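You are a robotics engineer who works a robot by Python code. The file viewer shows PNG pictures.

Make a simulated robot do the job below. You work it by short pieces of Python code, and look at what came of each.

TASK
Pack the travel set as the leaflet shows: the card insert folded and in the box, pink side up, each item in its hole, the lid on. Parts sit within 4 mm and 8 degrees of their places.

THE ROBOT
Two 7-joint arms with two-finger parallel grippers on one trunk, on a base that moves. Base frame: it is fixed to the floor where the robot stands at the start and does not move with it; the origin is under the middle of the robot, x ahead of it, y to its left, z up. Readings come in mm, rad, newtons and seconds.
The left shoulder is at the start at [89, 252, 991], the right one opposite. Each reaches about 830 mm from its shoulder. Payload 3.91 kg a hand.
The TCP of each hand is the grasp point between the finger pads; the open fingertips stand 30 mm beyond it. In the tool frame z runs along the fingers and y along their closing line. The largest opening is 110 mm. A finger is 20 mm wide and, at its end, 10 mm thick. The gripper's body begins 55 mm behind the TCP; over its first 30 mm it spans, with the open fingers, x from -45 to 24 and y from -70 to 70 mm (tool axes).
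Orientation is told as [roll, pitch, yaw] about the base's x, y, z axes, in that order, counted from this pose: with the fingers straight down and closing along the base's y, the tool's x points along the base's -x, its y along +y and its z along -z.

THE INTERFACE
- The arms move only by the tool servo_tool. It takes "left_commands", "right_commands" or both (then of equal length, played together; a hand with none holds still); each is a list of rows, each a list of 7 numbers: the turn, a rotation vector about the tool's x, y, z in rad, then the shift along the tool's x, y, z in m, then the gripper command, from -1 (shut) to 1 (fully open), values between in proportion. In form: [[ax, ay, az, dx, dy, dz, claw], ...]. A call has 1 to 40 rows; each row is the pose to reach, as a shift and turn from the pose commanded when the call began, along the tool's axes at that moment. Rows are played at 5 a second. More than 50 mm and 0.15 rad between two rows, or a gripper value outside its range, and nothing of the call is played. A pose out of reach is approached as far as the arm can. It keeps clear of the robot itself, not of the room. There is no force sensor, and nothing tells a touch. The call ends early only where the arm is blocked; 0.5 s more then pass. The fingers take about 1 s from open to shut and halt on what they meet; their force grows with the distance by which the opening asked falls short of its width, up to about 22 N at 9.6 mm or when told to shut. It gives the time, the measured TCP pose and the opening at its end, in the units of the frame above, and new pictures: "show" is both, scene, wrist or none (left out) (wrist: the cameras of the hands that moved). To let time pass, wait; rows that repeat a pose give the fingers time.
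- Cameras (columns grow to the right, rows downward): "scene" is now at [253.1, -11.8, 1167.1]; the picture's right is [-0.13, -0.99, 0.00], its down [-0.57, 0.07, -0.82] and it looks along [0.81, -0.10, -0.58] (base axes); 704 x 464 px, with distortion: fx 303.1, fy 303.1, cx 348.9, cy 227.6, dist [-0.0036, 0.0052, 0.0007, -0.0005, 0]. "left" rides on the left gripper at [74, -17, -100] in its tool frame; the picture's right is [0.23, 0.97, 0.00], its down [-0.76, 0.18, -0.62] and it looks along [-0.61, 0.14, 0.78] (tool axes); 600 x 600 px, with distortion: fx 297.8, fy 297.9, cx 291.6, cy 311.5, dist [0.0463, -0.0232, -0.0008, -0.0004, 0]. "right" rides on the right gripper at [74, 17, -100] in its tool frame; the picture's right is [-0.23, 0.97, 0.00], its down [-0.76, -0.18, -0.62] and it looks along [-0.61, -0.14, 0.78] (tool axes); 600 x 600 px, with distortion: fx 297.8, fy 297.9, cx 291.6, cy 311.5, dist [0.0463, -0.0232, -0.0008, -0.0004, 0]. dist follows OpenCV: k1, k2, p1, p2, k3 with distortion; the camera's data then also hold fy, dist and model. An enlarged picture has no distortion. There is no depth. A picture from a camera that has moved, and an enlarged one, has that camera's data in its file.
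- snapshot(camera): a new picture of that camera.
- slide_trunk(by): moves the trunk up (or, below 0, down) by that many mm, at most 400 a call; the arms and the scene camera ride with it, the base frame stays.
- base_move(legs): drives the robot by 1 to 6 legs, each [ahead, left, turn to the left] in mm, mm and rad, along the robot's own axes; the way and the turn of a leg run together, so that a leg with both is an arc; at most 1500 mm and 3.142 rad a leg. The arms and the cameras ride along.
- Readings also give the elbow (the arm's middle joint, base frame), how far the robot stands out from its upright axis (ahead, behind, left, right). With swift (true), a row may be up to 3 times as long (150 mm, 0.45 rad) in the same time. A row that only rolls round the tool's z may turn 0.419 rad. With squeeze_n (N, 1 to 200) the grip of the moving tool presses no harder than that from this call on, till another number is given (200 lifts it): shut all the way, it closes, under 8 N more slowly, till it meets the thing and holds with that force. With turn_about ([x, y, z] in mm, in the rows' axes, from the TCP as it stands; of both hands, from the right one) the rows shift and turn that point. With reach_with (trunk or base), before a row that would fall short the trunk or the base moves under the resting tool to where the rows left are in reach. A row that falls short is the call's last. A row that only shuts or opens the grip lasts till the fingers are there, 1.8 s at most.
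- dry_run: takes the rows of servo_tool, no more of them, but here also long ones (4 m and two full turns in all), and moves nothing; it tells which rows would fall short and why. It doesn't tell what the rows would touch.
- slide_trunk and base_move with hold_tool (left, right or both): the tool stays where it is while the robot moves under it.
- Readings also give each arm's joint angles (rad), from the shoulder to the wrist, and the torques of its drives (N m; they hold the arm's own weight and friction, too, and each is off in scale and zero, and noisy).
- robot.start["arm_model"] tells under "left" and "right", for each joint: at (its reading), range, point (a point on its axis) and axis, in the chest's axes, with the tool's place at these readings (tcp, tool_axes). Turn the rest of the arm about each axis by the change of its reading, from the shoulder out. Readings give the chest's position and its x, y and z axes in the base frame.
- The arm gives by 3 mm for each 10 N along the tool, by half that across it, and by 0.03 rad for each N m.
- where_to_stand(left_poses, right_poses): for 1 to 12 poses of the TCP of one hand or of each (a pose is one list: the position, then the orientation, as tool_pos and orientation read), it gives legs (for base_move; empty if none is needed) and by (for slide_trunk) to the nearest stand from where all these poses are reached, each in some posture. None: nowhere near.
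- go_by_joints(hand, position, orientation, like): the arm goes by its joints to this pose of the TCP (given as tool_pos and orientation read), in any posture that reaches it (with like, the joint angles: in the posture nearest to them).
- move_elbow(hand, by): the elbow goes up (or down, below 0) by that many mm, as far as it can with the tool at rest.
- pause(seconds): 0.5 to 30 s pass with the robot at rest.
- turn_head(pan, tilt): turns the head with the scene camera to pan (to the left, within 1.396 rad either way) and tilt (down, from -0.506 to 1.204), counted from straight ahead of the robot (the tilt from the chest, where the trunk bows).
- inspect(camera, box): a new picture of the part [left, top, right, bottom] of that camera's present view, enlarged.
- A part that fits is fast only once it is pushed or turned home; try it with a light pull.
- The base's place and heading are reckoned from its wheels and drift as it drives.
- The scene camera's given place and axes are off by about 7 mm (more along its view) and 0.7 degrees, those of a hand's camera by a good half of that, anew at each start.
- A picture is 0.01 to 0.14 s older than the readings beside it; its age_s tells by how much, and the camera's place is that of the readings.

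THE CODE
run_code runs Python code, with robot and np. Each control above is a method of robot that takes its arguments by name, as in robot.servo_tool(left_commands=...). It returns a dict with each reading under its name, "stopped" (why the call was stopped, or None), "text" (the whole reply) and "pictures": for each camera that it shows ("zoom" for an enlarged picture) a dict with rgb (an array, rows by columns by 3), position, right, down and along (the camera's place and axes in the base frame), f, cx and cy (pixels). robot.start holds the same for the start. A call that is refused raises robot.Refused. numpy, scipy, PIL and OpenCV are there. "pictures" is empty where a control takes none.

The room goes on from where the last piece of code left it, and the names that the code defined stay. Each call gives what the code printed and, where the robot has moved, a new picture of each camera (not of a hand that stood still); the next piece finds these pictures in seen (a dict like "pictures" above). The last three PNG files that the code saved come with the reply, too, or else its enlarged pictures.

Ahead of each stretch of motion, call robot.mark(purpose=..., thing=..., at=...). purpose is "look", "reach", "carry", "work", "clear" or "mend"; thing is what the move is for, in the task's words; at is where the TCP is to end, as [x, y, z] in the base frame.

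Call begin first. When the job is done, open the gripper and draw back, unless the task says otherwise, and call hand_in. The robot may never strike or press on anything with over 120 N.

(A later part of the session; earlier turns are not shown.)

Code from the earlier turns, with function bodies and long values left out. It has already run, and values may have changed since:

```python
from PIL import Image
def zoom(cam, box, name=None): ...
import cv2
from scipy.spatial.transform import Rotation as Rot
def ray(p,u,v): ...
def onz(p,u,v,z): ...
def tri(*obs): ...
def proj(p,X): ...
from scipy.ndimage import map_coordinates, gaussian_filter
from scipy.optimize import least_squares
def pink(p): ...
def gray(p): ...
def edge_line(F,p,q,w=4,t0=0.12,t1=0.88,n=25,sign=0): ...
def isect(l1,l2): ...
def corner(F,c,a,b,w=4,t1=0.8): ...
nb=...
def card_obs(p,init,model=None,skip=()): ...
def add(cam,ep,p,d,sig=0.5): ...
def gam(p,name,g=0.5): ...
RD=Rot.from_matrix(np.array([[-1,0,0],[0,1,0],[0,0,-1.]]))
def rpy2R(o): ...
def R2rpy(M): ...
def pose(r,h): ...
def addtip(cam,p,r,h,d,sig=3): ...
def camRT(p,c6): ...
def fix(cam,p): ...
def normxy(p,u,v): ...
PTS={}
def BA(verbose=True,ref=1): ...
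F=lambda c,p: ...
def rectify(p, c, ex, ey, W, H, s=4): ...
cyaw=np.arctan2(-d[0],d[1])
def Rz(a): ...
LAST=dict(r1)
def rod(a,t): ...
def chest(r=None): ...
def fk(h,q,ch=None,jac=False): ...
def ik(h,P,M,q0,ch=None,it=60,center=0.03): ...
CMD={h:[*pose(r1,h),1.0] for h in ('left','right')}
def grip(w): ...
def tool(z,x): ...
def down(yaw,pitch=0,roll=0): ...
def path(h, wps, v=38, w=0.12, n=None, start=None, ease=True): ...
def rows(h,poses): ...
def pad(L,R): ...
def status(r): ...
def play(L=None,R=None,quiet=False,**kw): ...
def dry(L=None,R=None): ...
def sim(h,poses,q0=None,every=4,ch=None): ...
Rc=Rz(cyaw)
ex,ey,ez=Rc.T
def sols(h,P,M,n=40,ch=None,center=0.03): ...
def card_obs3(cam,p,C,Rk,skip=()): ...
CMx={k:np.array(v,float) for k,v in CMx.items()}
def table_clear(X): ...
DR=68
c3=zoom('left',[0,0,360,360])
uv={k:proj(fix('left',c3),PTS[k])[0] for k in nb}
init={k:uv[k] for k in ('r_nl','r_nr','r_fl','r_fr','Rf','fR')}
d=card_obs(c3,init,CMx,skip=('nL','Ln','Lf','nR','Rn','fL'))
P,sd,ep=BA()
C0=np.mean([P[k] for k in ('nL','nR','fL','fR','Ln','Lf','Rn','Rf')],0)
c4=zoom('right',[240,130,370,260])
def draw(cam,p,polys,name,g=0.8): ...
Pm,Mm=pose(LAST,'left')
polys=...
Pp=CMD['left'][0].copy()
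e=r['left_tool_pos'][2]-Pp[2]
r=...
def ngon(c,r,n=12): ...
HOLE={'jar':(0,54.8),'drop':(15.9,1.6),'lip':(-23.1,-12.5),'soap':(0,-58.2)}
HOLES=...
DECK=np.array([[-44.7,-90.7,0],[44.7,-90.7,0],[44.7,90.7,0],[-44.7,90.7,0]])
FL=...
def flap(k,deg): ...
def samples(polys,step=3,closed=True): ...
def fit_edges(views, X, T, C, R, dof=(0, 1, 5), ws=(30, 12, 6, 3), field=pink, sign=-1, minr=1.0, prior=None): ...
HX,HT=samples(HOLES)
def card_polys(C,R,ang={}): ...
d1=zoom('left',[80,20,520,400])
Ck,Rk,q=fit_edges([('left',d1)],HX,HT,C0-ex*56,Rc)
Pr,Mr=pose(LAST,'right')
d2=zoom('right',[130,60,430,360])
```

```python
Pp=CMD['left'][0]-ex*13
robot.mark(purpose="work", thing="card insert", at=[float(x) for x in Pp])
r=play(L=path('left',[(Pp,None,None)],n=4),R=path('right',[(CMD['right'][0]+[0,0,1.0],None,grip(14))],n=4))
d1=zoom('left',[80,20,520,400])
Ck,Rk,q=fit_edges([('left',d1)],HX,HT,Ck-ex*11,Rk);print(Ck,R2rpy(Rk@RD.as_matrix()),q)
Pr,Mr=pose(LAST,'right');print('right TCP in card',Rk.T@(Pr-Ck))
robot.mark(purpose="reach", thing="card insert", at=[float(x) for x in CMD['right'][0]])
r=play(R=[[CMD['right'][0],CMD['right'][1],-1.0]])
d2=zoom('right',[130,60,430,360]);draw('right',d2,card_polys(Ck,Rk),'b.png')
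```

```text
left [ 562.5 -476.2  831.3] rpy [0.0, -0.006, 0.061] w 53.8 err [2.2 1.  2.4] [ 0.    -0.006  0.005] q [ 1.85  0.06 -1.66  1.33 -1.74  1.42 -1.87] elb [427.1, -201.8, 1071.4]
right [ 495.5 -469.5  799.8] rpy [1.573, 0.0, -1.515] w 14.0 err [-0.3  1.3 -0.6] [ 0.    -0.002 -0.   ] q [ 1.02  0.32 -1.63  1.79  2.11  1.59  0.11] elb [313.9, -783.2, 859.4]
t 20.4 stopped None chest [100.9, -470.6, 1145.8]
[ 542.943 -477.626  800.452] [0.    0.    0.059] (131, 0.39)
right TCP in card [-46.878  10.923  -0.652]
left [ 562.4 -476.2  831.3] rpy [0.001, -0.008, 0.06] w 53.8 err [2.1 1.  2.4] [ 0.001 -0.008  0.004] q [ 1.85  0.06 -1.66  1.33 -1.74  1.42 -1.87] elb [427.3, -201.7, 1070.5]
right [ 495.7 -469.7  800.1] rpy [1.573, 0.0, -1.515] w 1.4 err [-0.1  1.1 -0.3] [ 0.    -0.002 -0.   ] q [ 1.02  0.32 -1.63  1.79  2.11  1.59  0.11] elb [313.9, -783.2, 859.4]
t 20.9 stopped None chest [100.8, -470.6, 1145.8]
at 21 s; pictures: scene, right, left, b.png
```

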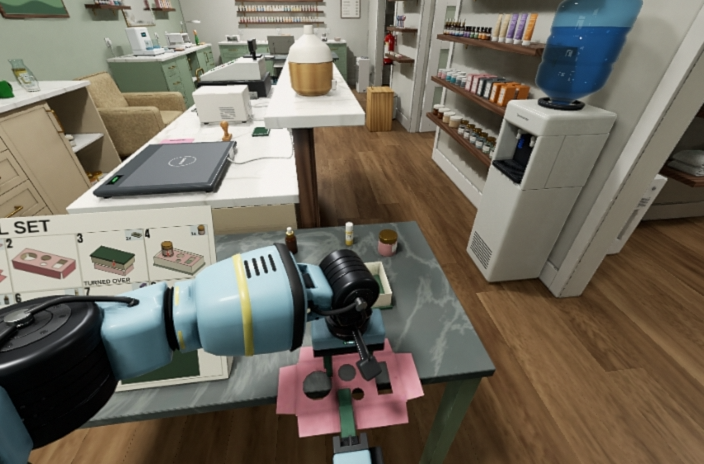

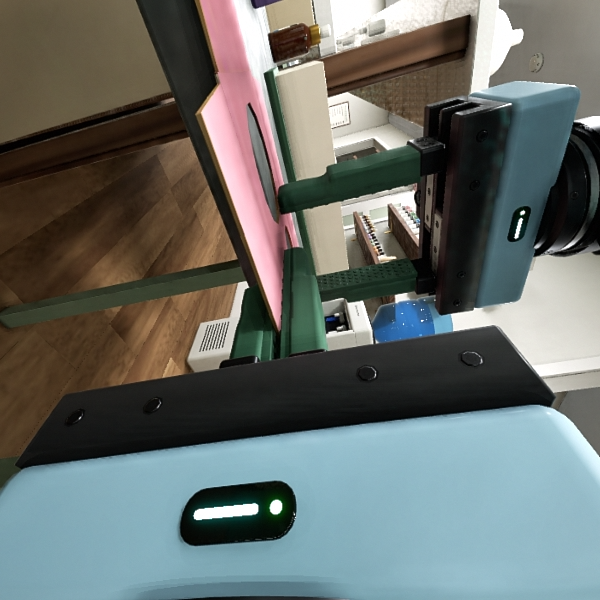

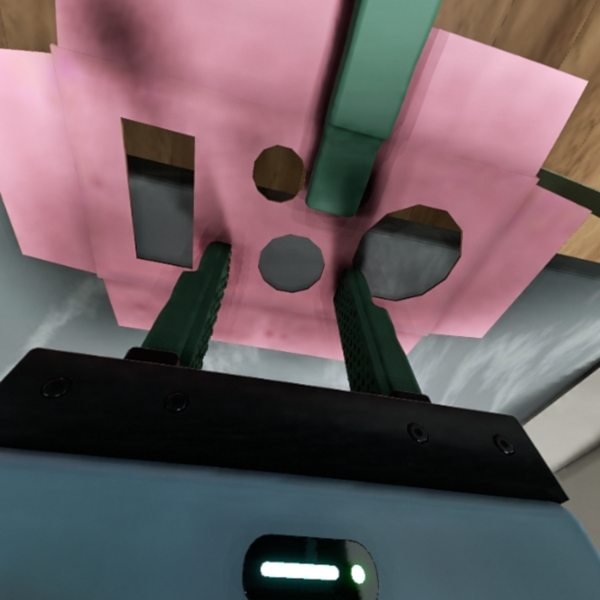

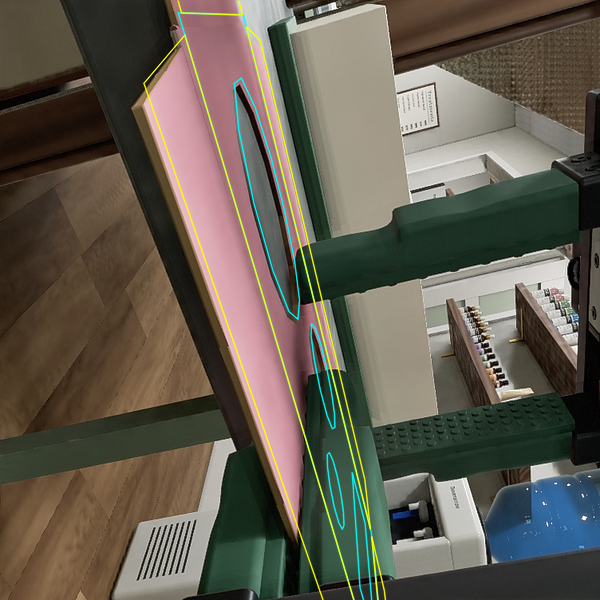

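```python
d1=zoom('left',[80,20,520,400])
Ck,Rk,q=fit_edges([('left',d1)],HX,HT,Ck,Rk,dof=range(6));print(Ck,Rot.from_matrix(Rk).as_euler('xyz'),q)
Ck,Rk,q=fit_edges([('left',d1)],HX,HT,np.r_[Ck[:2],800.6],Rz(Rot.from_matrix(Rk).as_euler('xyz')[2]));print(Ck,Rot.from_matrix(Rk).as_euler('xyz'),q)
Pr,Mr=pose(LAST,'right')
GR=(Mr.T@(Ck-Pr),Mr.T@Rk)   # card in the right tool frame
print(GR)
def hand_for(G,C,R):
    M=R@G[1].T;return C-M@G[0],M
def card_from(G,P,M): return P+M@G[0],M@G[1]
def Rx(a): return Rot.from_euler('x',a).as_matrix()
def Ry(a): return Rot.from_euler('y',a).as_matrix()
P0=CMD['right'][0];M0=CMD['right'][1]
def rollpose(dz,deg,dx=0): return (P0+[dx,0,dz],Rot.from_rotvec(ex*np.radians(deg)).as_matrix()@M0,-1)
pr=[CMD['right']]*2+path('right',[rollpose(32,4),rollpose(85,28),rollpose(132,56),rollpose(156,90)],v=30,w=0.135)
Cs,Rs=card_from(GR,*pr[-1][:2]);print(Cs,Rs)
def lfinger(C,R,x,y,z,s=1):
    # left TCP so that the pushing pad's tip edge centre is at card point (x,y,z); s=+1: pad faces -K.z
    return C+R@np.array([x,y,z-55*s])+np.array([0,0,30])
Ml=down(cyaw)
Ppre=lfinger(Cs,Rs,76,45,8)
Pup=Ppre.copy();Pup[2]=Cs[2]+122+30+14
pl=path('left',[(CMD['left'][0]+[3,0,40],Ml,grip(60)),(Pup*[1,1,0]+[-15,-8,1000],None,grip(90)),(Pup,None,1)],v=36)
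pl,pr=pad(pl,pr)
def cardpts(ang={}):
    X=[np.array([x,y,0]) for x in np.linspace(-44.7,44.7,7) for y in np.linspace(-90.7,90.7,13)]
    for k in FL:
        f=flap(k,ang.get(k,0));X+=[f[0]*(1-a)*(1-b)+f[1]*a*(1-b)+f[2]*a*b+f[3]*(1-a)*b for a in (0.5,1) for b in np.linspace(0,1,13)]
    return np.array(X)
def hand_boxes(w):
    h=w/2;B=[((-45,-72,-130),(30,72,-55)),((55,-35,-135),(100,35,-80))]
    for s in (1,-1):
        for t,z0,z1,xx in ((10,5,30,10),(15,-40,5,10),(21,-55,-40,13)):
            B.append(((-xx,min(s*h,s*(h+t)),z0),(xx,max(s*h,s*(h+t)),z1)))
    return B
def hand_clear(pose_,X):
    P_,M_,g=pose_;Y=(X-P_)@M_
    return min(np.linalg.norm(np.maximum(np.maximum(np.array(a)-Y,Y-np.array(b)),0),axis=1).min() for a,b in hand_boxes((g+1)*55))
for a,b in zip(pl,pr):
    c,r_=card_from(GR,*b[:2]);X=c+cardpts()@r_.T;print(np.round(a[0]),np.round(b[0]),round(hand_clear(a,X),1),round(table_clear(X),1))
dry(L=pl+path('left',[(Ppre,None,None)],start=pl[-1]),R=pr)
```

```text
[ 542.827 -477.649  800.995] [-0.001 -0.001  0.059] (130, 0.12)
[ 542.971 -477.709  800.6  ] [0.    0.    0.059] (130, 0.34)
(array([-10.633,   0.397,  46.752]), array([[ 0.004,  1.   , -0.   ],
       [-0.002,  0.   ,  1.   ],
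       [ 1.   , -0.004,  0.002]]))
[ 542.537 -468.535  945.783] [[ 0.998 -0.004  0.058]
 [ 0.058 -0.    -0.998]
 [ 0.004  1.     0.   ]]
[ 561. -477.  837.] [ 496. -471.  800.] 6.6 2.3
[ 563. -477.  862.] [ 496. -471.  800.] 31.5 2.3
[ 568. -473.  893.] [ 496. -471.  808.] 54.3 8.2
[ 577. -460.  923.] [ 496. -471.  829.] 60.3 23.2
[ 587. -443.  952.] [ 496. -471.  849.] 58.8 27.5
[ 596. -430.  982.] [ 496. -471.  865.] 56.1 27.3
[ 603. -424. 1013.] [ 496. -471.  879.] 58.5 25.7
[ 608. -420. 1045.] [ 496. -471.  893.] 65.5 24.9
[ 612. -418. 1078.] [ 496. -471.  907.] 75.2 25.1
[ 615. -417. 1103.] [ 496. -471.  920.] 81.0 25.5
[ 616. -417. 1112.] [ 496. -471.  930.] 76.6 24.9
[ 616. -417. 1112.] [ 496. -471.  937.] 72.4 23.2
[ 616. -417. 1112.] [ 496. -471.  944.] 65.9 22.7
[ 616. -417. 1112.] [ 496. -471.  950.] 51.2 23.1
[ 616. -417. 1112.] [ 496. -471.  954.] 39.2 24.2
[ 616. -417. 1112.] [ 496. -471.  956.] 33.1 25.1
[ 616. -417. 1112.] [ 496. -471.  956.] 31.9 25.4
dry: every row is in reach
at 21 s; pictures: scene, 081_zoom.png
```

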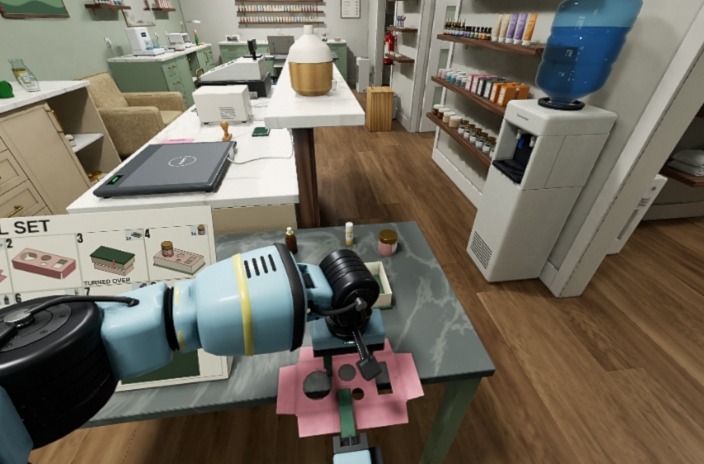

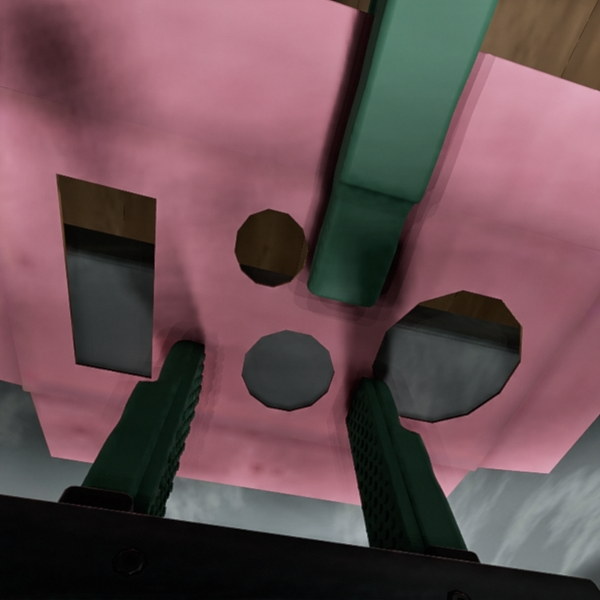

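```python
GR[0][1]=0.7
robot.mark(purpose="carry", thing="card insert", at=[float(x) for x in pr[-1][0]])
r=play(L=pl,R=pr)
Cs,Rs=card_from(GR,*pose(LAST,'right'))
e1=zoom('left',[60,0,460,400]);draw('left',e1,card_polys(Cs,Rs),'a.png')
e2=zoom('right',[130,60,430,360]);draw('right',e2,card_polys(Cs,Rs),'b.png')
```

```text
left [ 614.7 -417.7 1111.7] rpy [0.0, -0.004, 0.059] w 108.7 err [-0.8 -0.5 -0.1] [ 0.    -0.004  0.003] q [ 2.28  0.1  -1.44  1.12 -1.42  1.82 -2.11] elb [422.1, -189.8, 1221.1]
right [ 494.  -470.4  955.2] rpy [-0.666, 1.568, 2.535] w 1.4 err [-1.8  0.4 -1.2] [0.002 0.002 0.003] q [ 0.89  0.26 -1.24  2.21  2.15  1.5   1.1 ] elb [283.1, -767.5, 839.5]
t 24.6 stopped None chest [101.6, -471.3, 1145.3]
at 25 s; pictures: scene, right, left, a.png, b.png
```

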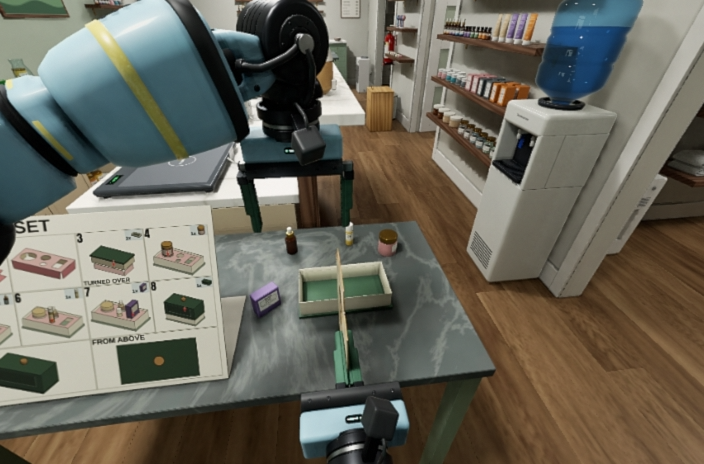

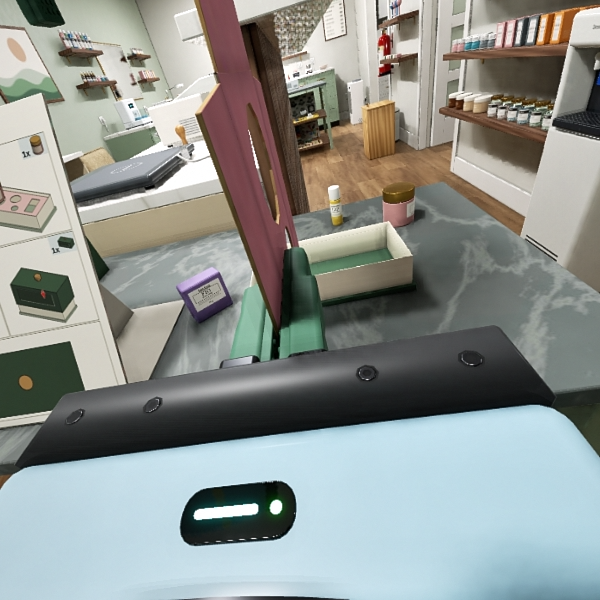

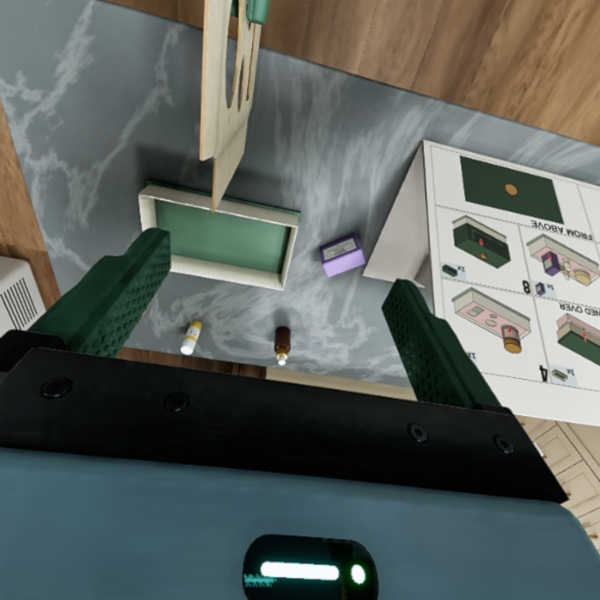

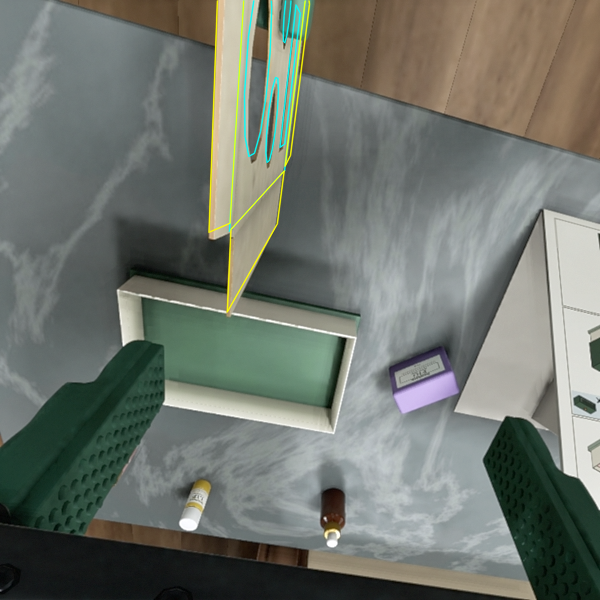

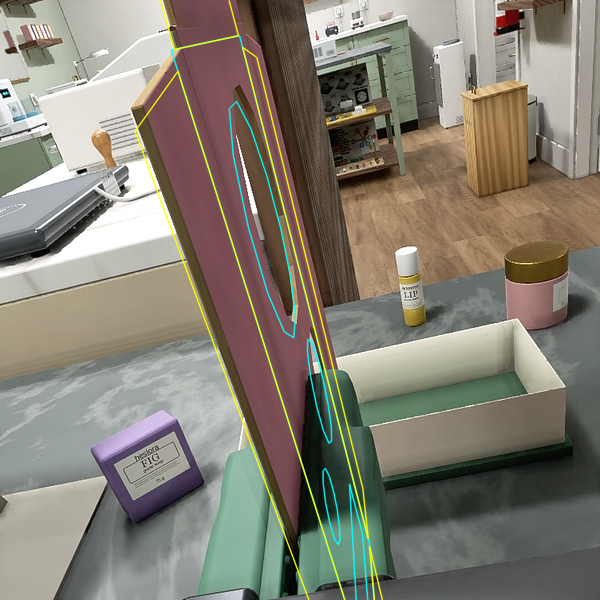

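```python
r_up=dict(LAST)
g0=zoom('right',[50,200,170,320]);g1=zoom('right',[290,165,440,315]);g2=zoom('right',[160,245,260,345])
gam(g0,'a.png',0.7);gam(g1,'b.png',0.9);gam(g2,'c.png',0.9)
```

```text
at 25 s; pictures: a.png, b.png, c.png
```

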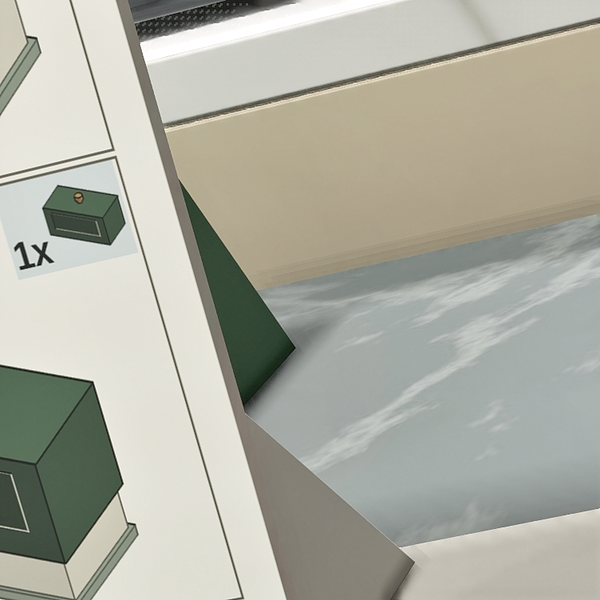

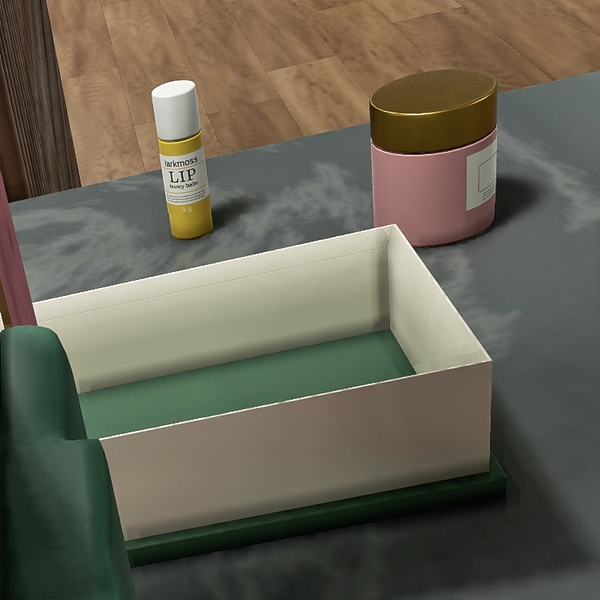

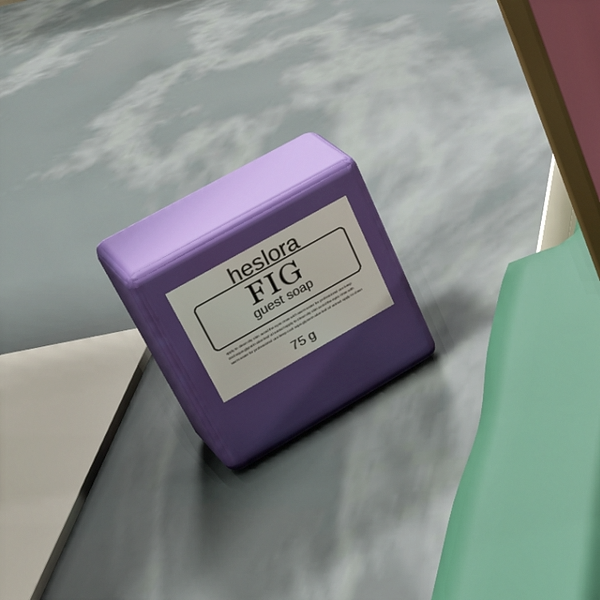

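```python
g3=zoom('scene',[240,215,410,327]);g4=zoom('left',[125,165,385,385]);g5=zoom('left',[300,200,440,340])
gam(g3,'a.png',0.9);gam(g4,'b.png',0.9);gam(g5,'c.png',0.9)
```

```text
at 25 s; pictures: a.png, b.png, c.png
```

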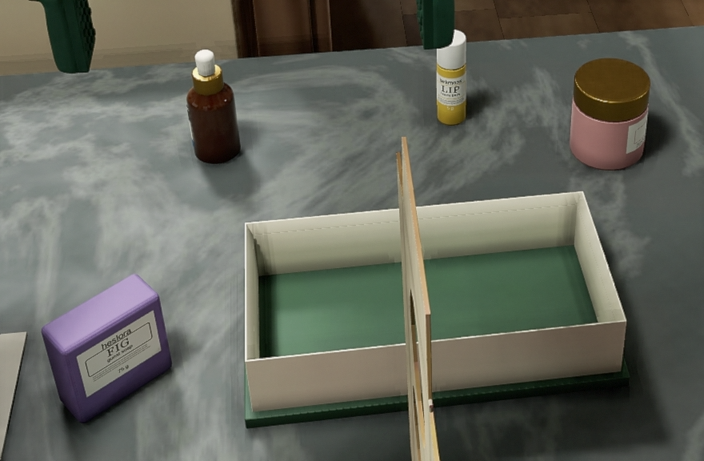

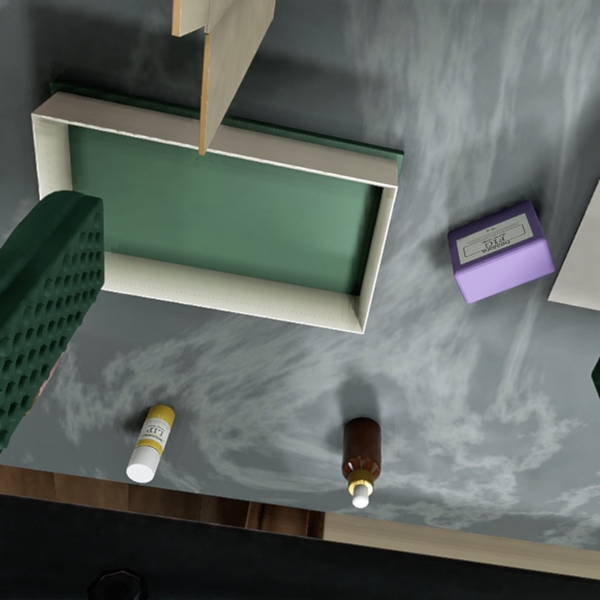

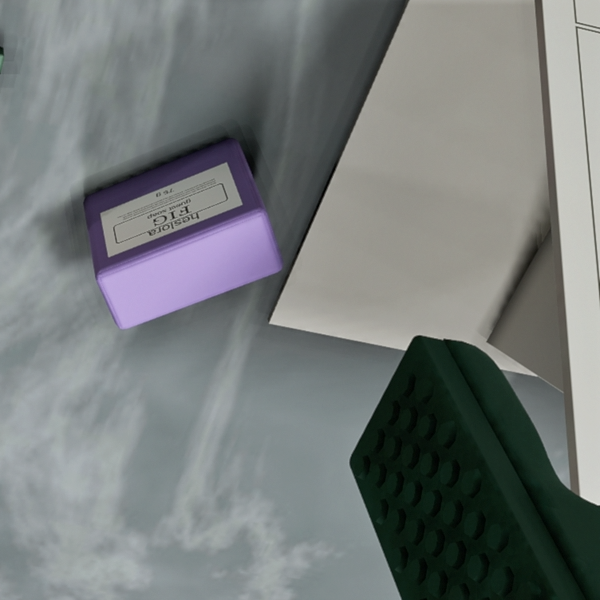

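```python
add('right',1,g1,{'b_nr':(492,361),'b_fr':(396,223.5),'lip_top':(173.5,89),'jar_top':(433,91.5),'floor_fr':(390,330)},1.0)
add('right',1,g2,{'s_tl':(165,293),'s_tr':(346,195),'s_bl':(223,403),'s_br':(394,303)},1.0)
add('scene',1,g3,{'b_nl':(246,360.5),'b_fl':(245,223),'b_fr':(583,191.5),'b_nr':(626.5,320),'jar_top':(612,78),'s_tl':(76,357),'s_tr':(153,310),'s_bl':(87,397),'s_br':(161,350),'drop_top':(204,54),'floor_fr':(574,245)},1.0)
add('left',1,g4,{'b_nl':(398,186),'b_fl':(364,334),'b_nr':(31.5,113),'lip_top':(139.5,473),'drop_top':(360,503)},1.0)
add('left',1,g5,{'s_tl':(243,205),'s_tr':(108,257),'s_bl':(227,162),'s_br':(101,212)},1.0)
P,sd,ep=BA()
for k in P:
    if k not in nb: print(k,P[k],sd[k])
print('card0',np.mean([P[k] for k in ('nL','nR','fL','fR','Ln','Lf','Rn','Rf')],0))
ZT=799.3
print('lid corner',onz(fix('right',g0),295,349,ZT),onz(fix('right',g0),246,404,ZT))
print('leaflet base corner',onz(fix('left',g5),269,323,ZT+1),onz(fix('left',g5),487,341,ZT+1), onz(fix('right',g0),414,561,ZT+1))
Cs,Rs=card_from(GR,*pose(LAST,'right'))
draw('left',e1,card_polys(Cs,Rs),'a.png');draw('right',e2,card_polys(Cs,Rs),'b.png');draw('scene',g3,card_polys(Cs,Rs),'c.png')
```

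```text
cal {'scene': (array([-6.9, -0.6,  1.8]), array([0.001, 0.002, 0.006])), 'left': (array([ 2.1, -4. , -0.3]), array([0.002, 0.001, 0.004])), 'right': (array([ 2.7,  1. , -8. ]), array([-0.   , -0.001, -0.   ]))} tip [ 9.709  0.429 28.585] ep {0: array([-1.869,  3.843,  0.007])} planes {'card': np.float64(800.5347992927118), 'rim': np.float64(845.0532215111275)} sd {'card': np.float64(0.46852967124742945), 'rim': np.float64(0.5326161621978251)} rms 0.44301658107695174
tipres [[0.1, -0.4], [-0.1, 0.4], [-0.6, -0.2], [-0.2, -0.6], [-1.1, -0.3], [-0.7, -0.2], [0.1, 0.1], [0.4, -1.3], [0.2, 0.2], [0.7, -1.0], [-0.5, -0.0], [-0.8, 0.4]]
b_fl [ 784.697 -377.03   845.107] [0.825 0.447 0.556]
b_fr [ 799.873 -568.428  845.029] [0.954 0.397 0.553]
b_nl [ 685.193 -385.181  845.131] [0.648 0.375 0.545]
b_nr [ 700.255 -576.515  844.944] [0.73  0.364 0.533]
drop_top [ 902.684 -346.     878.773] [6.154 1.459 4.792]
floor_fr [ 797.094 -564.816  805.72 ] [2.611 0.64  1.771]
jar_top [ 897.769 -601.076  852.338] [2.806 0.79  1.387]
lip_top [ 931.804 -500.521  864.49 ] [2.367 0.566 1.175]
s_bl [ 688.442 -303.092  821.146] [0.863 0.629 0.952]
s_br [ 716.917 -336.451  821.223] [0.928 0.549 0.933]
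s_tl [ 688.698 -303.275  851.222] [0.811 0.601 0.845]
s_tr [ 717.515 -336.469  850.656] [0.878 0.528 0.829]
card0 [ 605.794 -474.717  800.544]
lid corner [921.607 -11.832 799.3  ] [878.383 -15.117 799.3  ]
leaflet base corner [ 752.    -254.255  800.3  ] [ 736.037 -171.863  800.3  ] [ 744.054 -165.154  800.3  ]
at 25 s; pictures: a.png, b.png, c.png
```

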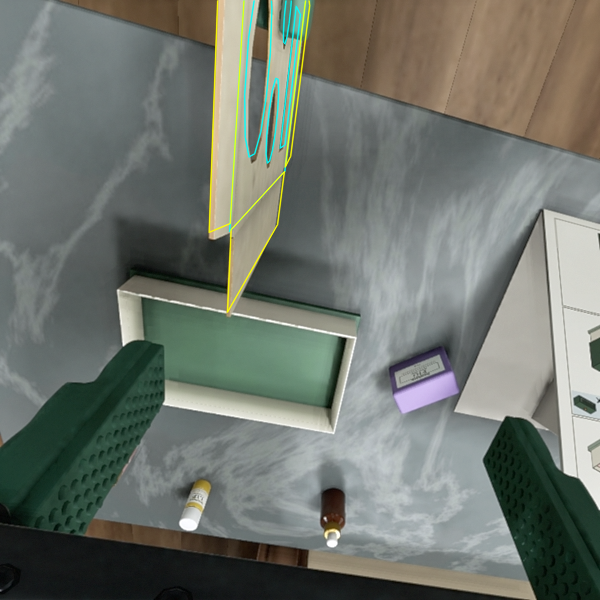

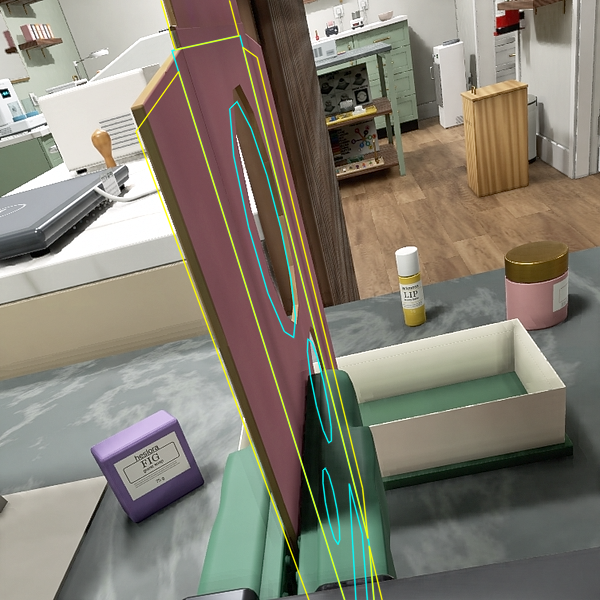

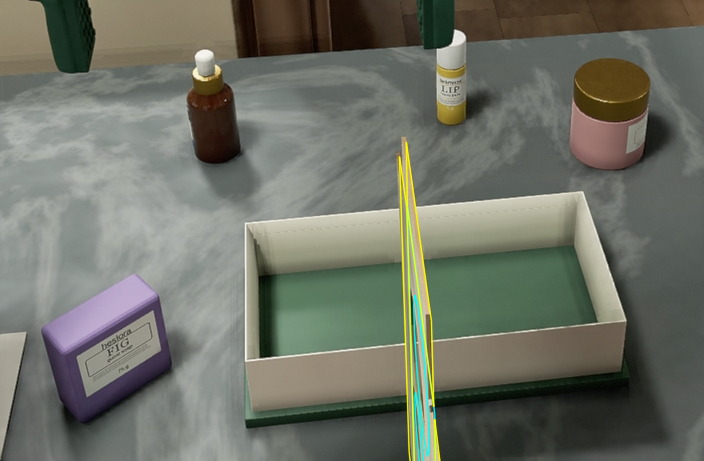

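```python
GR[0][0]=-8.2
Cs,Rs=card_from(GR,*pose(LAST,'right'))
def fold_xy(th,tB=14,rA=22,rB=20):
    # (distance of the finger's inner side beyond the hinge, depth of its leading face), for flap angle th
    t=np.radians(th)
    if th<=60: r=rA+3*max(th,0)/60;return r*np.cos(t),-r*np.sin(t)
    if th<=90:
        zz=-21.65-(th-60)/30*(rB+tB-21.65-2);rr=min(31.3,-zz/np.sin(t));return rr*np.cos(t)+0.7*(th-60)/30,zz
    r=rB-2+4*min(1,(th-90)/30);return r*np.cos(t)+0.7,-r*np.sin(t)-tB
def far_pose(th,extra=0):
    u,z=fold_xy(th);return (lfinger(Cs,Rs,44.7+u+10+extra,45,z),Ml,1)
pl=path('left',[far_pose(-22)],v=30)
pl2=path('left',[far_pose(t) for t in (0,20,40,60,70,80,90,96)],v=7,start=pl[-1])
robot.mark(purpose="work", thing="card insert, far long flap", at=[float(x) for x in pl2[-1][0]])
print(len(pl),len(pl2),[round(hand_clear(a,Cs+cardpts()@Rs.T),1) for a in pl])
r=play(L=pl+pl2)
Cs2,Rs2=card_from(GR,*pose(LAST,'right'))
e1=zoom('left',[20,100,320,400]);draw('left',e1,card_polys(Cs2,Rs2,{'far':96}),'a.png')
e2=zoom('right',[130,60,430,360]);draw('right',e2,card_polys(Cs2,Rs2,{'far':96}),'b.png')
```

```text
5 10 [np.float64(30.5), np.float64(21.2), np.float64(8.3), np.float64(8.2), np.float64(8.2)]
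left [ 589.4 -376.3 1021.2] rpy [0.0, -0.005, 0.067] w 109.3 err [ 0.8  1.3 -0.9] [ 0.    -0.005  0.011] q [ 2.14  0.3  -1.49  1.45 -1.5   1.69 -2.  ] elb [416.9, -123.8, 1173.8]
right [ 493.9 -469.5  956.8] rpy [2.254, 1.563, -0.819] w 1.4 err [-1.9  1.3  0.4] [-0.006 -0.005  0.012] q [ 0.89  0.26 -1.25  2.21  2.15  1.5   1.1 ] elb [285.7, -768.8, 840.5]
t 27.8 stopped None chest [101.6, -471.3, 1145.3]
at 28 s; pictures: scene, right, left, a.png, b.png
```

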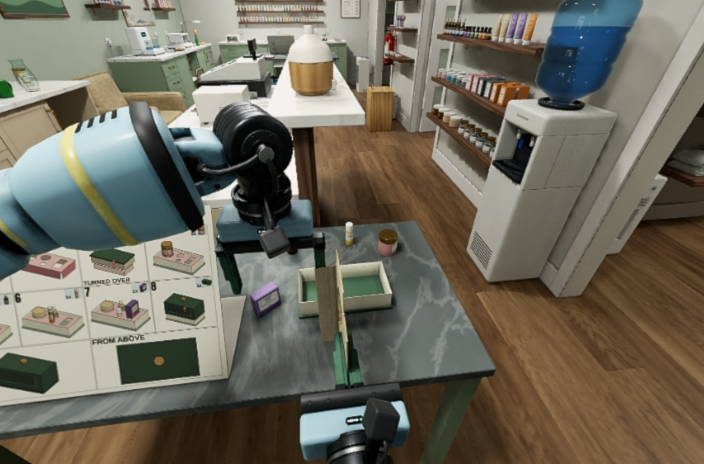

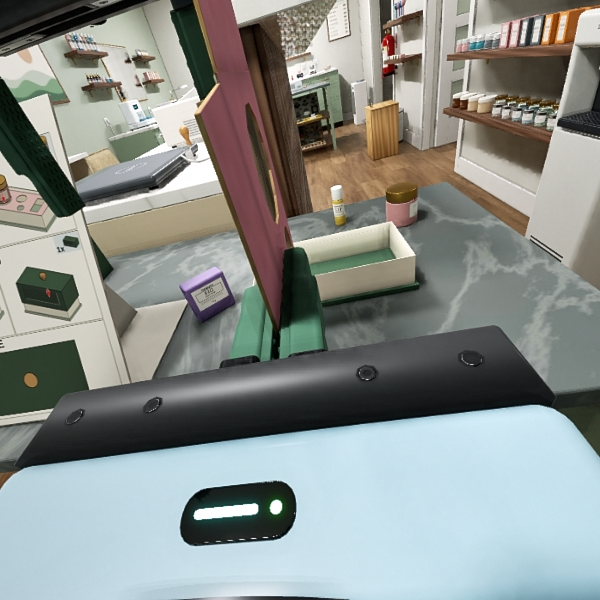

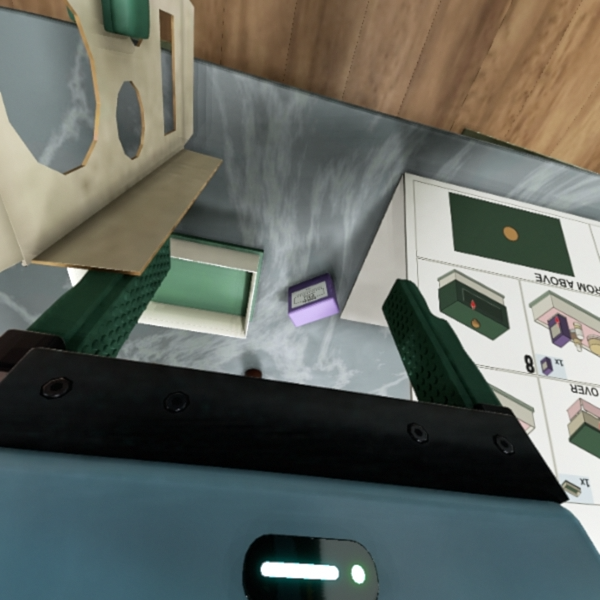

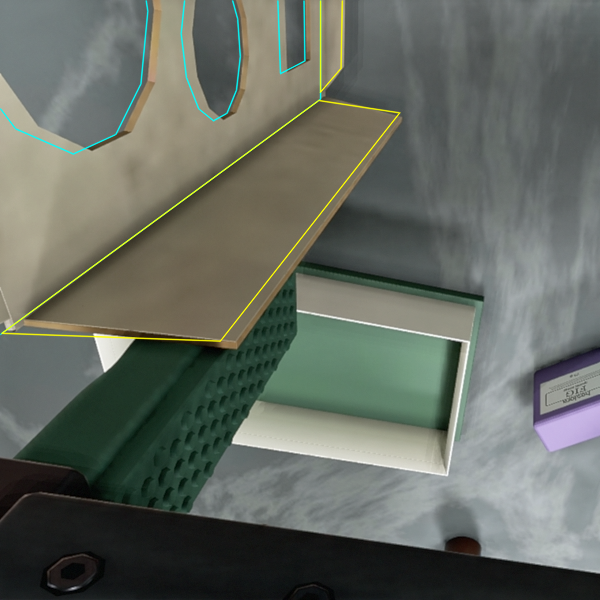

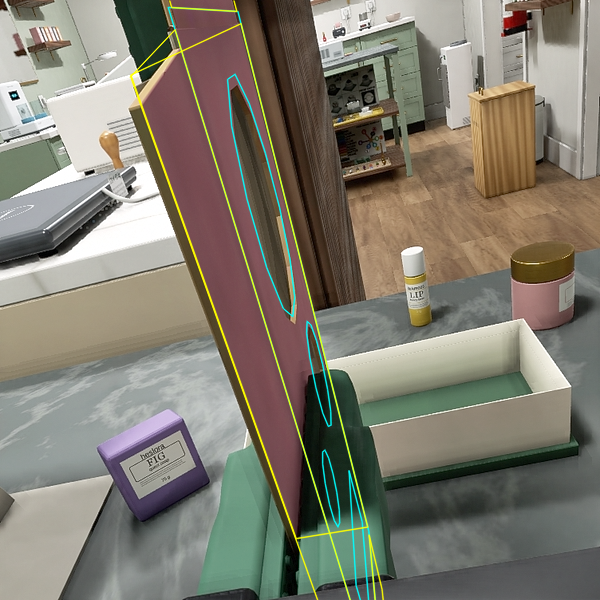

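```python
h0=zoom('left',[0,190,170,360]);gam(h0,'a.png',0.8);rA=dict(LAST)
pl=path('left',[far_pose(90,4),far_pose(80,10)],v=7,n=3)
robot.mark(purpose="work", thing="card insert, far long flap", at=[float(x) for x in pl[-1][0]])
r=play(L=pl)
h1=zoom('left',[0,140,240,380]);Cs2,Rs2=card_from(GR,*pose(LAST,'right'))
draw('left',h1,card_polys(Cs2,Rs2,{'far':75}),'b.png')
```

```text
left [ 605.  -380.3 1021.3] rpy [0.001, -0.004, 0.062] w 108.9 err [-0.6  0.4 -0.8] [ 0.001 -0.004  0.006] q [ 2.14  0.27 -1.49  1.36 -1.5   1.69 -2.05] elb [419.9, -134.3, 1170.8]
right [ 496.2 -471.9  956.7] rpy [1.587, 1.569, -1.494] w 1.4 err [ 0.4 -1.1  0.3] [-0.002 -0.     0.004] q [ 0.89  0.26 -1.24  2.21  2.15  1.5   1.1 ] elb [285.7, -770.2, 839.6]
t 28.6 stopped None chest [101.6, -471.4, 1145.3]
at 29 s; pictures: scene, right, left, a.png, b.png
```

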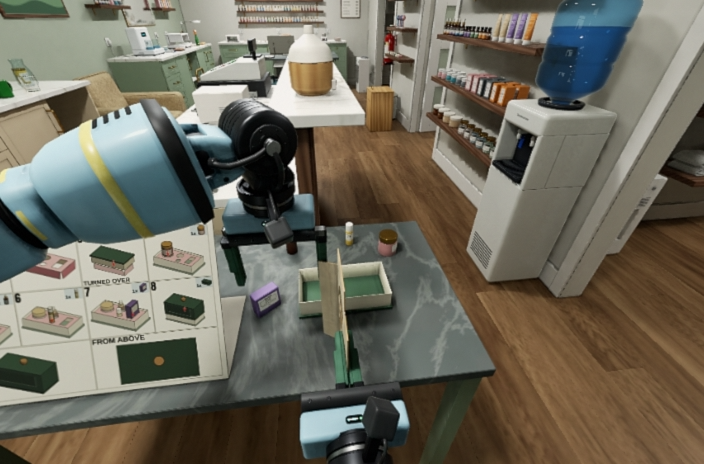

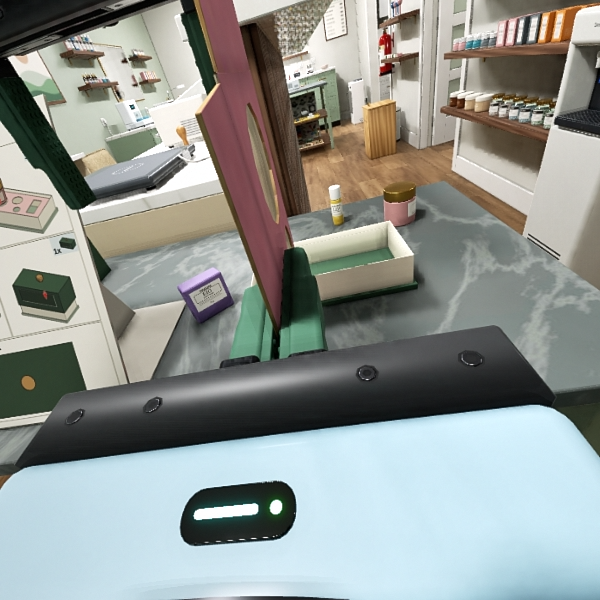

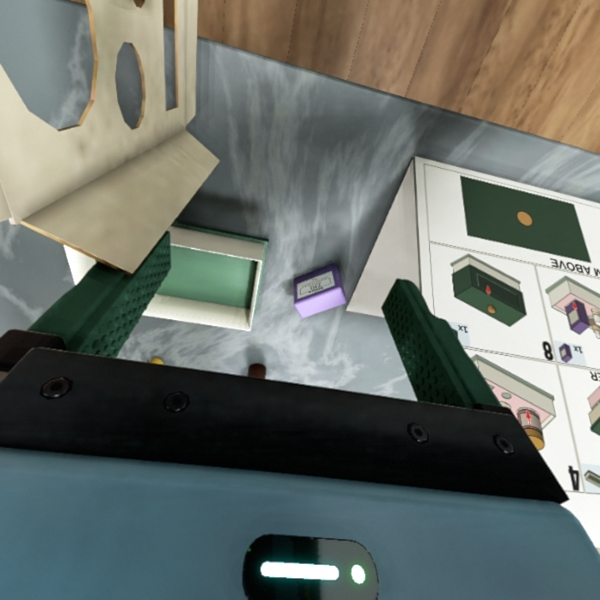

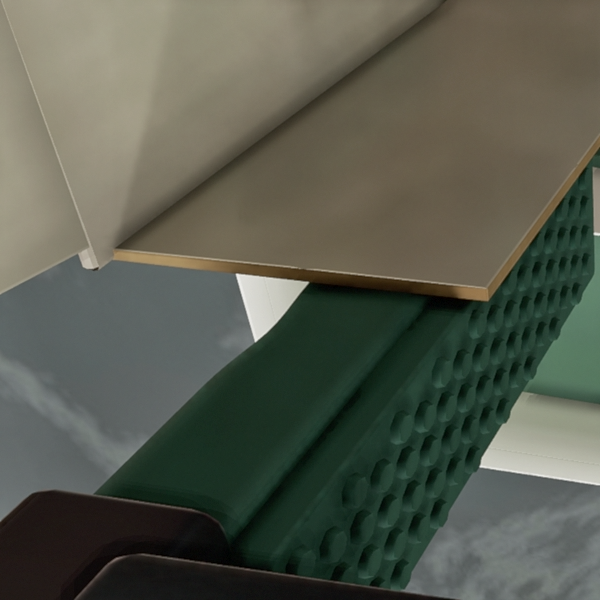

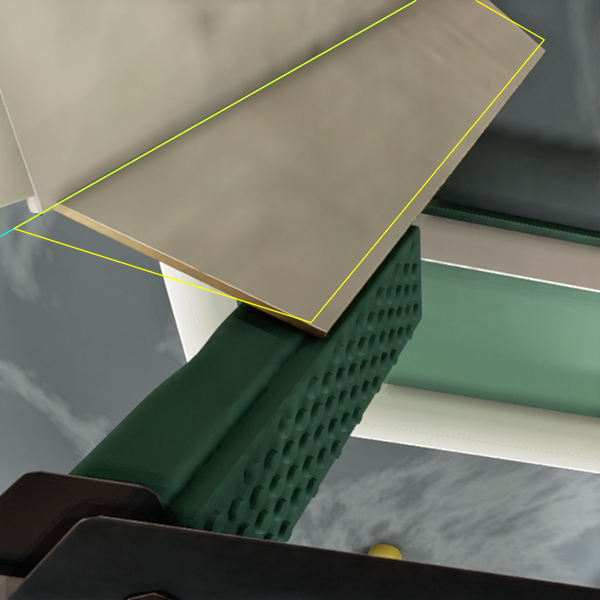

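```python
TH=1.4
def fpt(k,deg,a,side,face):
    # a: 0 base, 1 tip; side: +-1 along z x u; face: +1 pink, -1 inner
    u,h,b0,b1=FL[k];t=np.cross([0,0,1],u);th=np.radians(deg);zz=np.array([0,0,1.])
    d=u*np.cos(th)-zz*np.sin(th);n=u*np.sin(th)+zz*np.cos(th)
    return u*h-zz*TH/2+d*31.3*a+t*side*(b0+(b1-b0)*a)+n*face*TH/2
def fit_pts(obs_,C,R,ang0,sig=(3,3,1.5,0.02,0.02,0.06)):
    ks=list(ang0)
    def upd(x): return C+R@x[:3],R@Rot.from_rotvec(x[3:6]).as_matrix(),dict(zip(ks,x[6:]))
    def res(x):
        c,r_,an=upd(x);o=[]
        for cam,p,m,uv in obs_:
            X=fpt(m[0],an[m[0]],*m[1:]) if isinstance(m[0],str) else np.array(m,float)
            o+=list((proj(fix(cam,p),c+r_@X)[0]-uv)/1.5)
        return np.r_[o,x[:6]/sig]
    s=least_squares(res,np.r_[np.zeros(6),[ang0[k] for k in ks]],loss='soft_l1')
    print('shift',s.x[:6],'angles',upd(s.x)[2],'res',np.round(s.fun[:-6]*1.5,1))
    return upd(s.x)
h2=zoom('left',[0,0,240,240]);gam(h2,'a.png',0.8)
CA,RA=card_from(GR,*pose(rA,'right'))
fit_pts([('left',h0,('far',0.02,1,-1),(115,249)),('left',h0,('far',1,1,-1),(488,289)),('left',h0,(44.7,90.7,-1.4),(97,264)),('left',e1,('far',1,-1,-1),(401,114)),('left',e1,(44.7,-90.7,-1.4),(325,95)),('left',e1,(28.9,-71,-1.4),(310,61))],CA,RA,{'far':95})
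_=fit_pts([('left',h1,('far',0.02,1,-1),(58,203)),('left',h1,('far',1,1,-1),(327,331)),('left',h1,(44.7,90.7,-1.4),(43,211)),('left',h1,('far',1,-1,-1),(545,47))],Cs2,Rs2,{'far':70})
```

```text
shift [-0.737 -2.814 -0.083 -0.005 -0.    -0.001] angles {'far': np.float64(90.23261028431868)} res [-1.1 -1.9 -0.1 -0.2  1.2  4.4  0.5  1.5 -0.3  0.5 -0.  -3.5]
shift [-2.575 -2.985 -1.245 -0.003  0.01  -0.002] angles {'far': np.float64(62.08259495785315)} res [ 0.6 -1.4 -0.1 -0.1 -0.5  1.7 -0.1  0.1]
at 29 s; pictures: a.png
```

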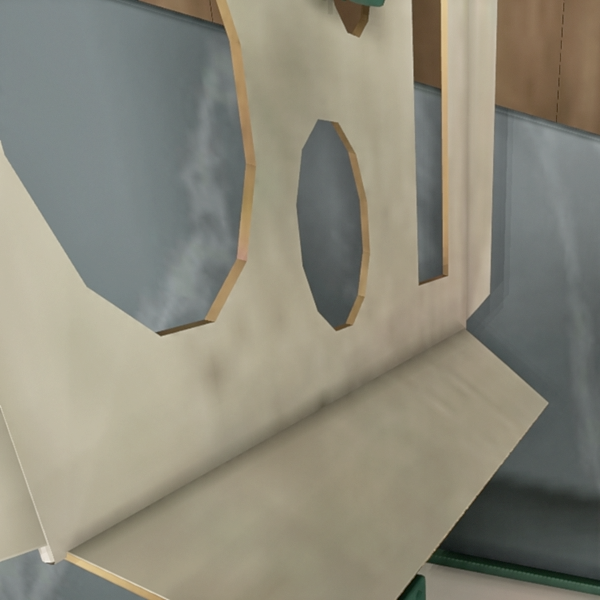

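```python
Cs=Cs+Rs@np.array([-0.5,-2,-0.5])
pl=path('left',[far_pose(t) for t in (80,90,105,118,127)],v=7)
robot.mark(purpose="work", thing="card insert, far long flap", at=[float(x) for x in pl[-1][0]])
r=play(L=pl)
h3=zoom('left',[0,130,270,400]);gam(h3,'a.png',0.8)
Cs2,Rs2=card_from(GR,*pose(LAST,'right'));draw('left',h3,card_polys(Cs2+Rs2@[-1,-3,0],Rs2,{'far':120}),'b.png')
```

```text
left [ 576.8 -378.9 1018.9] rpy [0.0, -0.004, 0.064] w 108.9 err [-0.1  0.  -1.2] [ 0.    -0.004  0.008] q [ 2.14  0.32 -1.5   1.51 -1.48  1.68 -1.96] elb [414.1, -119.0, 1174.2]
right [ 494.8 -472.   956.3] rpy [2.977, 1.565, -0.108] w 1.4 err [-1.  -1.2 -0.1] [-0.001 -0.006  0.   ] q [ 0.88  0.26 -1.25  2.2   2.14  1.5   1.11] elb [284.7, -767.7, 839.7]
t 30.4 stopped None chest [101.6, -471.5, 1145.6]
at 30 s; pictures: scene, right, left, a.png, b.png
```

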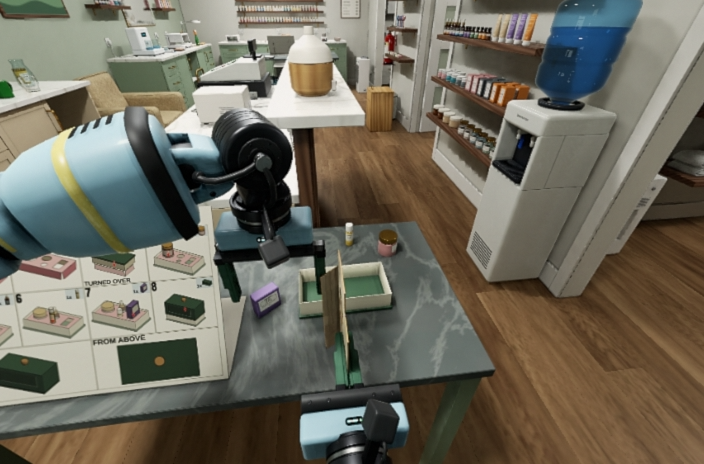

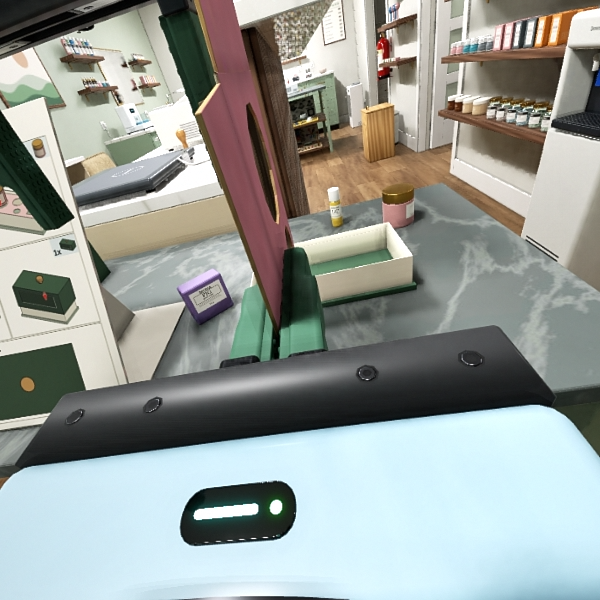

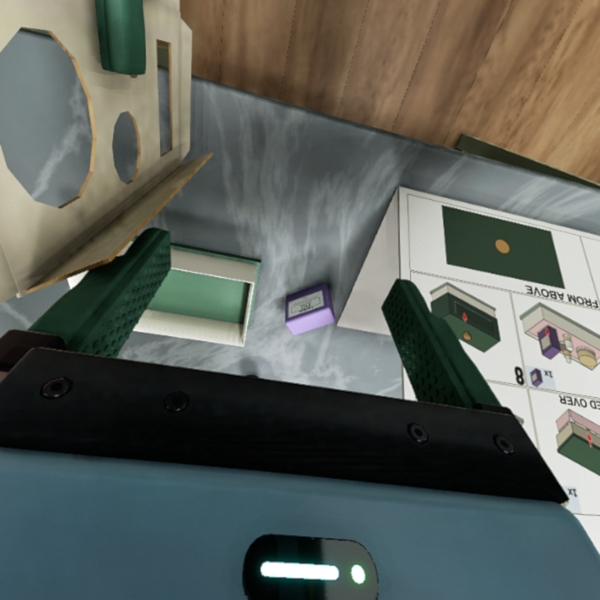

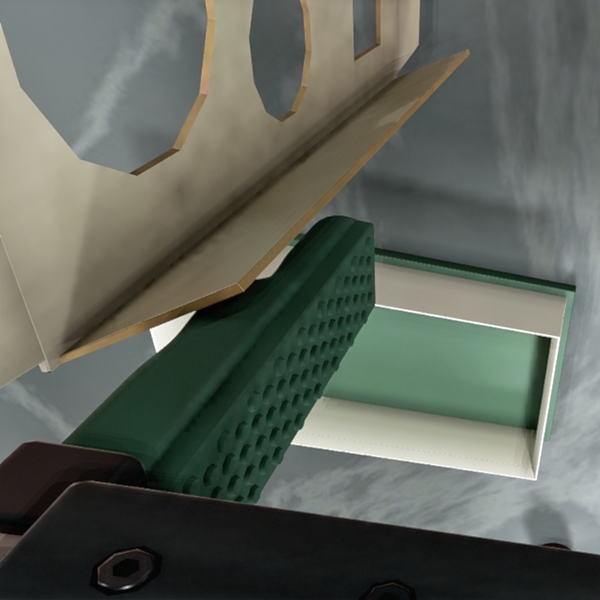

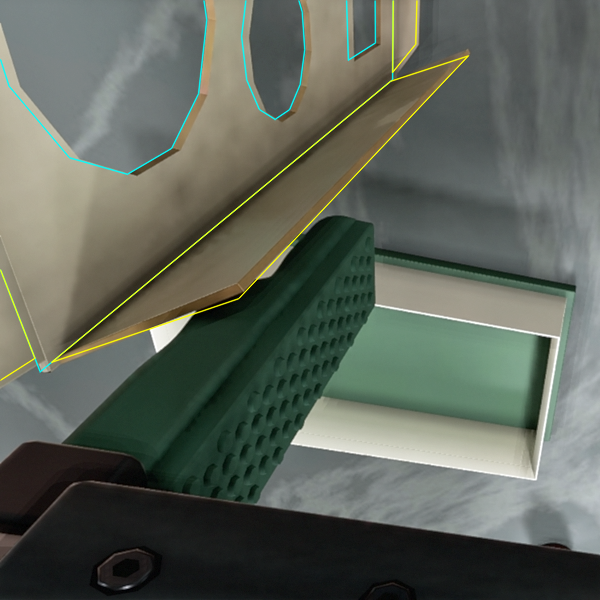

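```python
_=fit_pts([('left',h3,('far',0.02,1,-1),(59,356)),('left',h3,('far',1,1,-1),(238,283)),('left',h3,(44.7,90.7,-1.4),(50,369)),('left',h3,('far',1,-1,-1),(467,50)),('left',h3,(28.9,-71,-1.4),(380,44)),('left',h3,(24.9,54.8+6.7,-1.4),(136,175))],Cs2,Rs2,{'far':120})
a=far_pose(90,10);a=(a[0]+[0,0,12],a[1],a[2])
pl=path('left',[far_pose(105),a],v=9,n=4)
robot.mark(purpose="clear", thing="card insert, far long flap", at=[float(x) for x in pl[-1][0]])
r=play(L=pl)
h4=zoom('left',[0,90,270,360]);gam(h4,'a.png',0.8)
Cs2,Rs2=card_from(GR,*pose(LAST,'right'));draw('left',h4,card_polys(Cs2+Rs2@[-1,-3,0],Rs2,{'far':90}),'b.png')
```

```text
shift [-1.336 -2.85  -0.028 -0.003  0.009  0.006] angles {'far': np.float64(122.11843134723233)} res [-1.3 -0.6 -0.9  0.5  1.8  1.8  0.3  0.2 -0.7  0.1  1.  -2.2]
left [ 600.  -377.3 1030.7] rpy [0.002, -0.003, 0.055] w 108.9 err [-0.  -0.2 -1.4] [ 0.002 -0.003 -0.001] q [ 2.15  0.28 -1.49  1.39 -1.48  1.7  -2.05] elb [419.2, -130.2, 1183.5]
right [ 495.6 -470.6  956.8] rpy [2.937, 1.567, -0.152] w 1.4 err [-0.2  0.2  0.4] [-0.001 -0.004 -0.004] q [ 0.88  0.26 -1.24  2.2   2.14  1.5   1.1 ] elb [284.6, -768.8, 839.1]
t 31.7 stopped None chest [101.6, -471.4, 1145.6]
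at 32 s; pictures: scene, left, a.png, b.png
```

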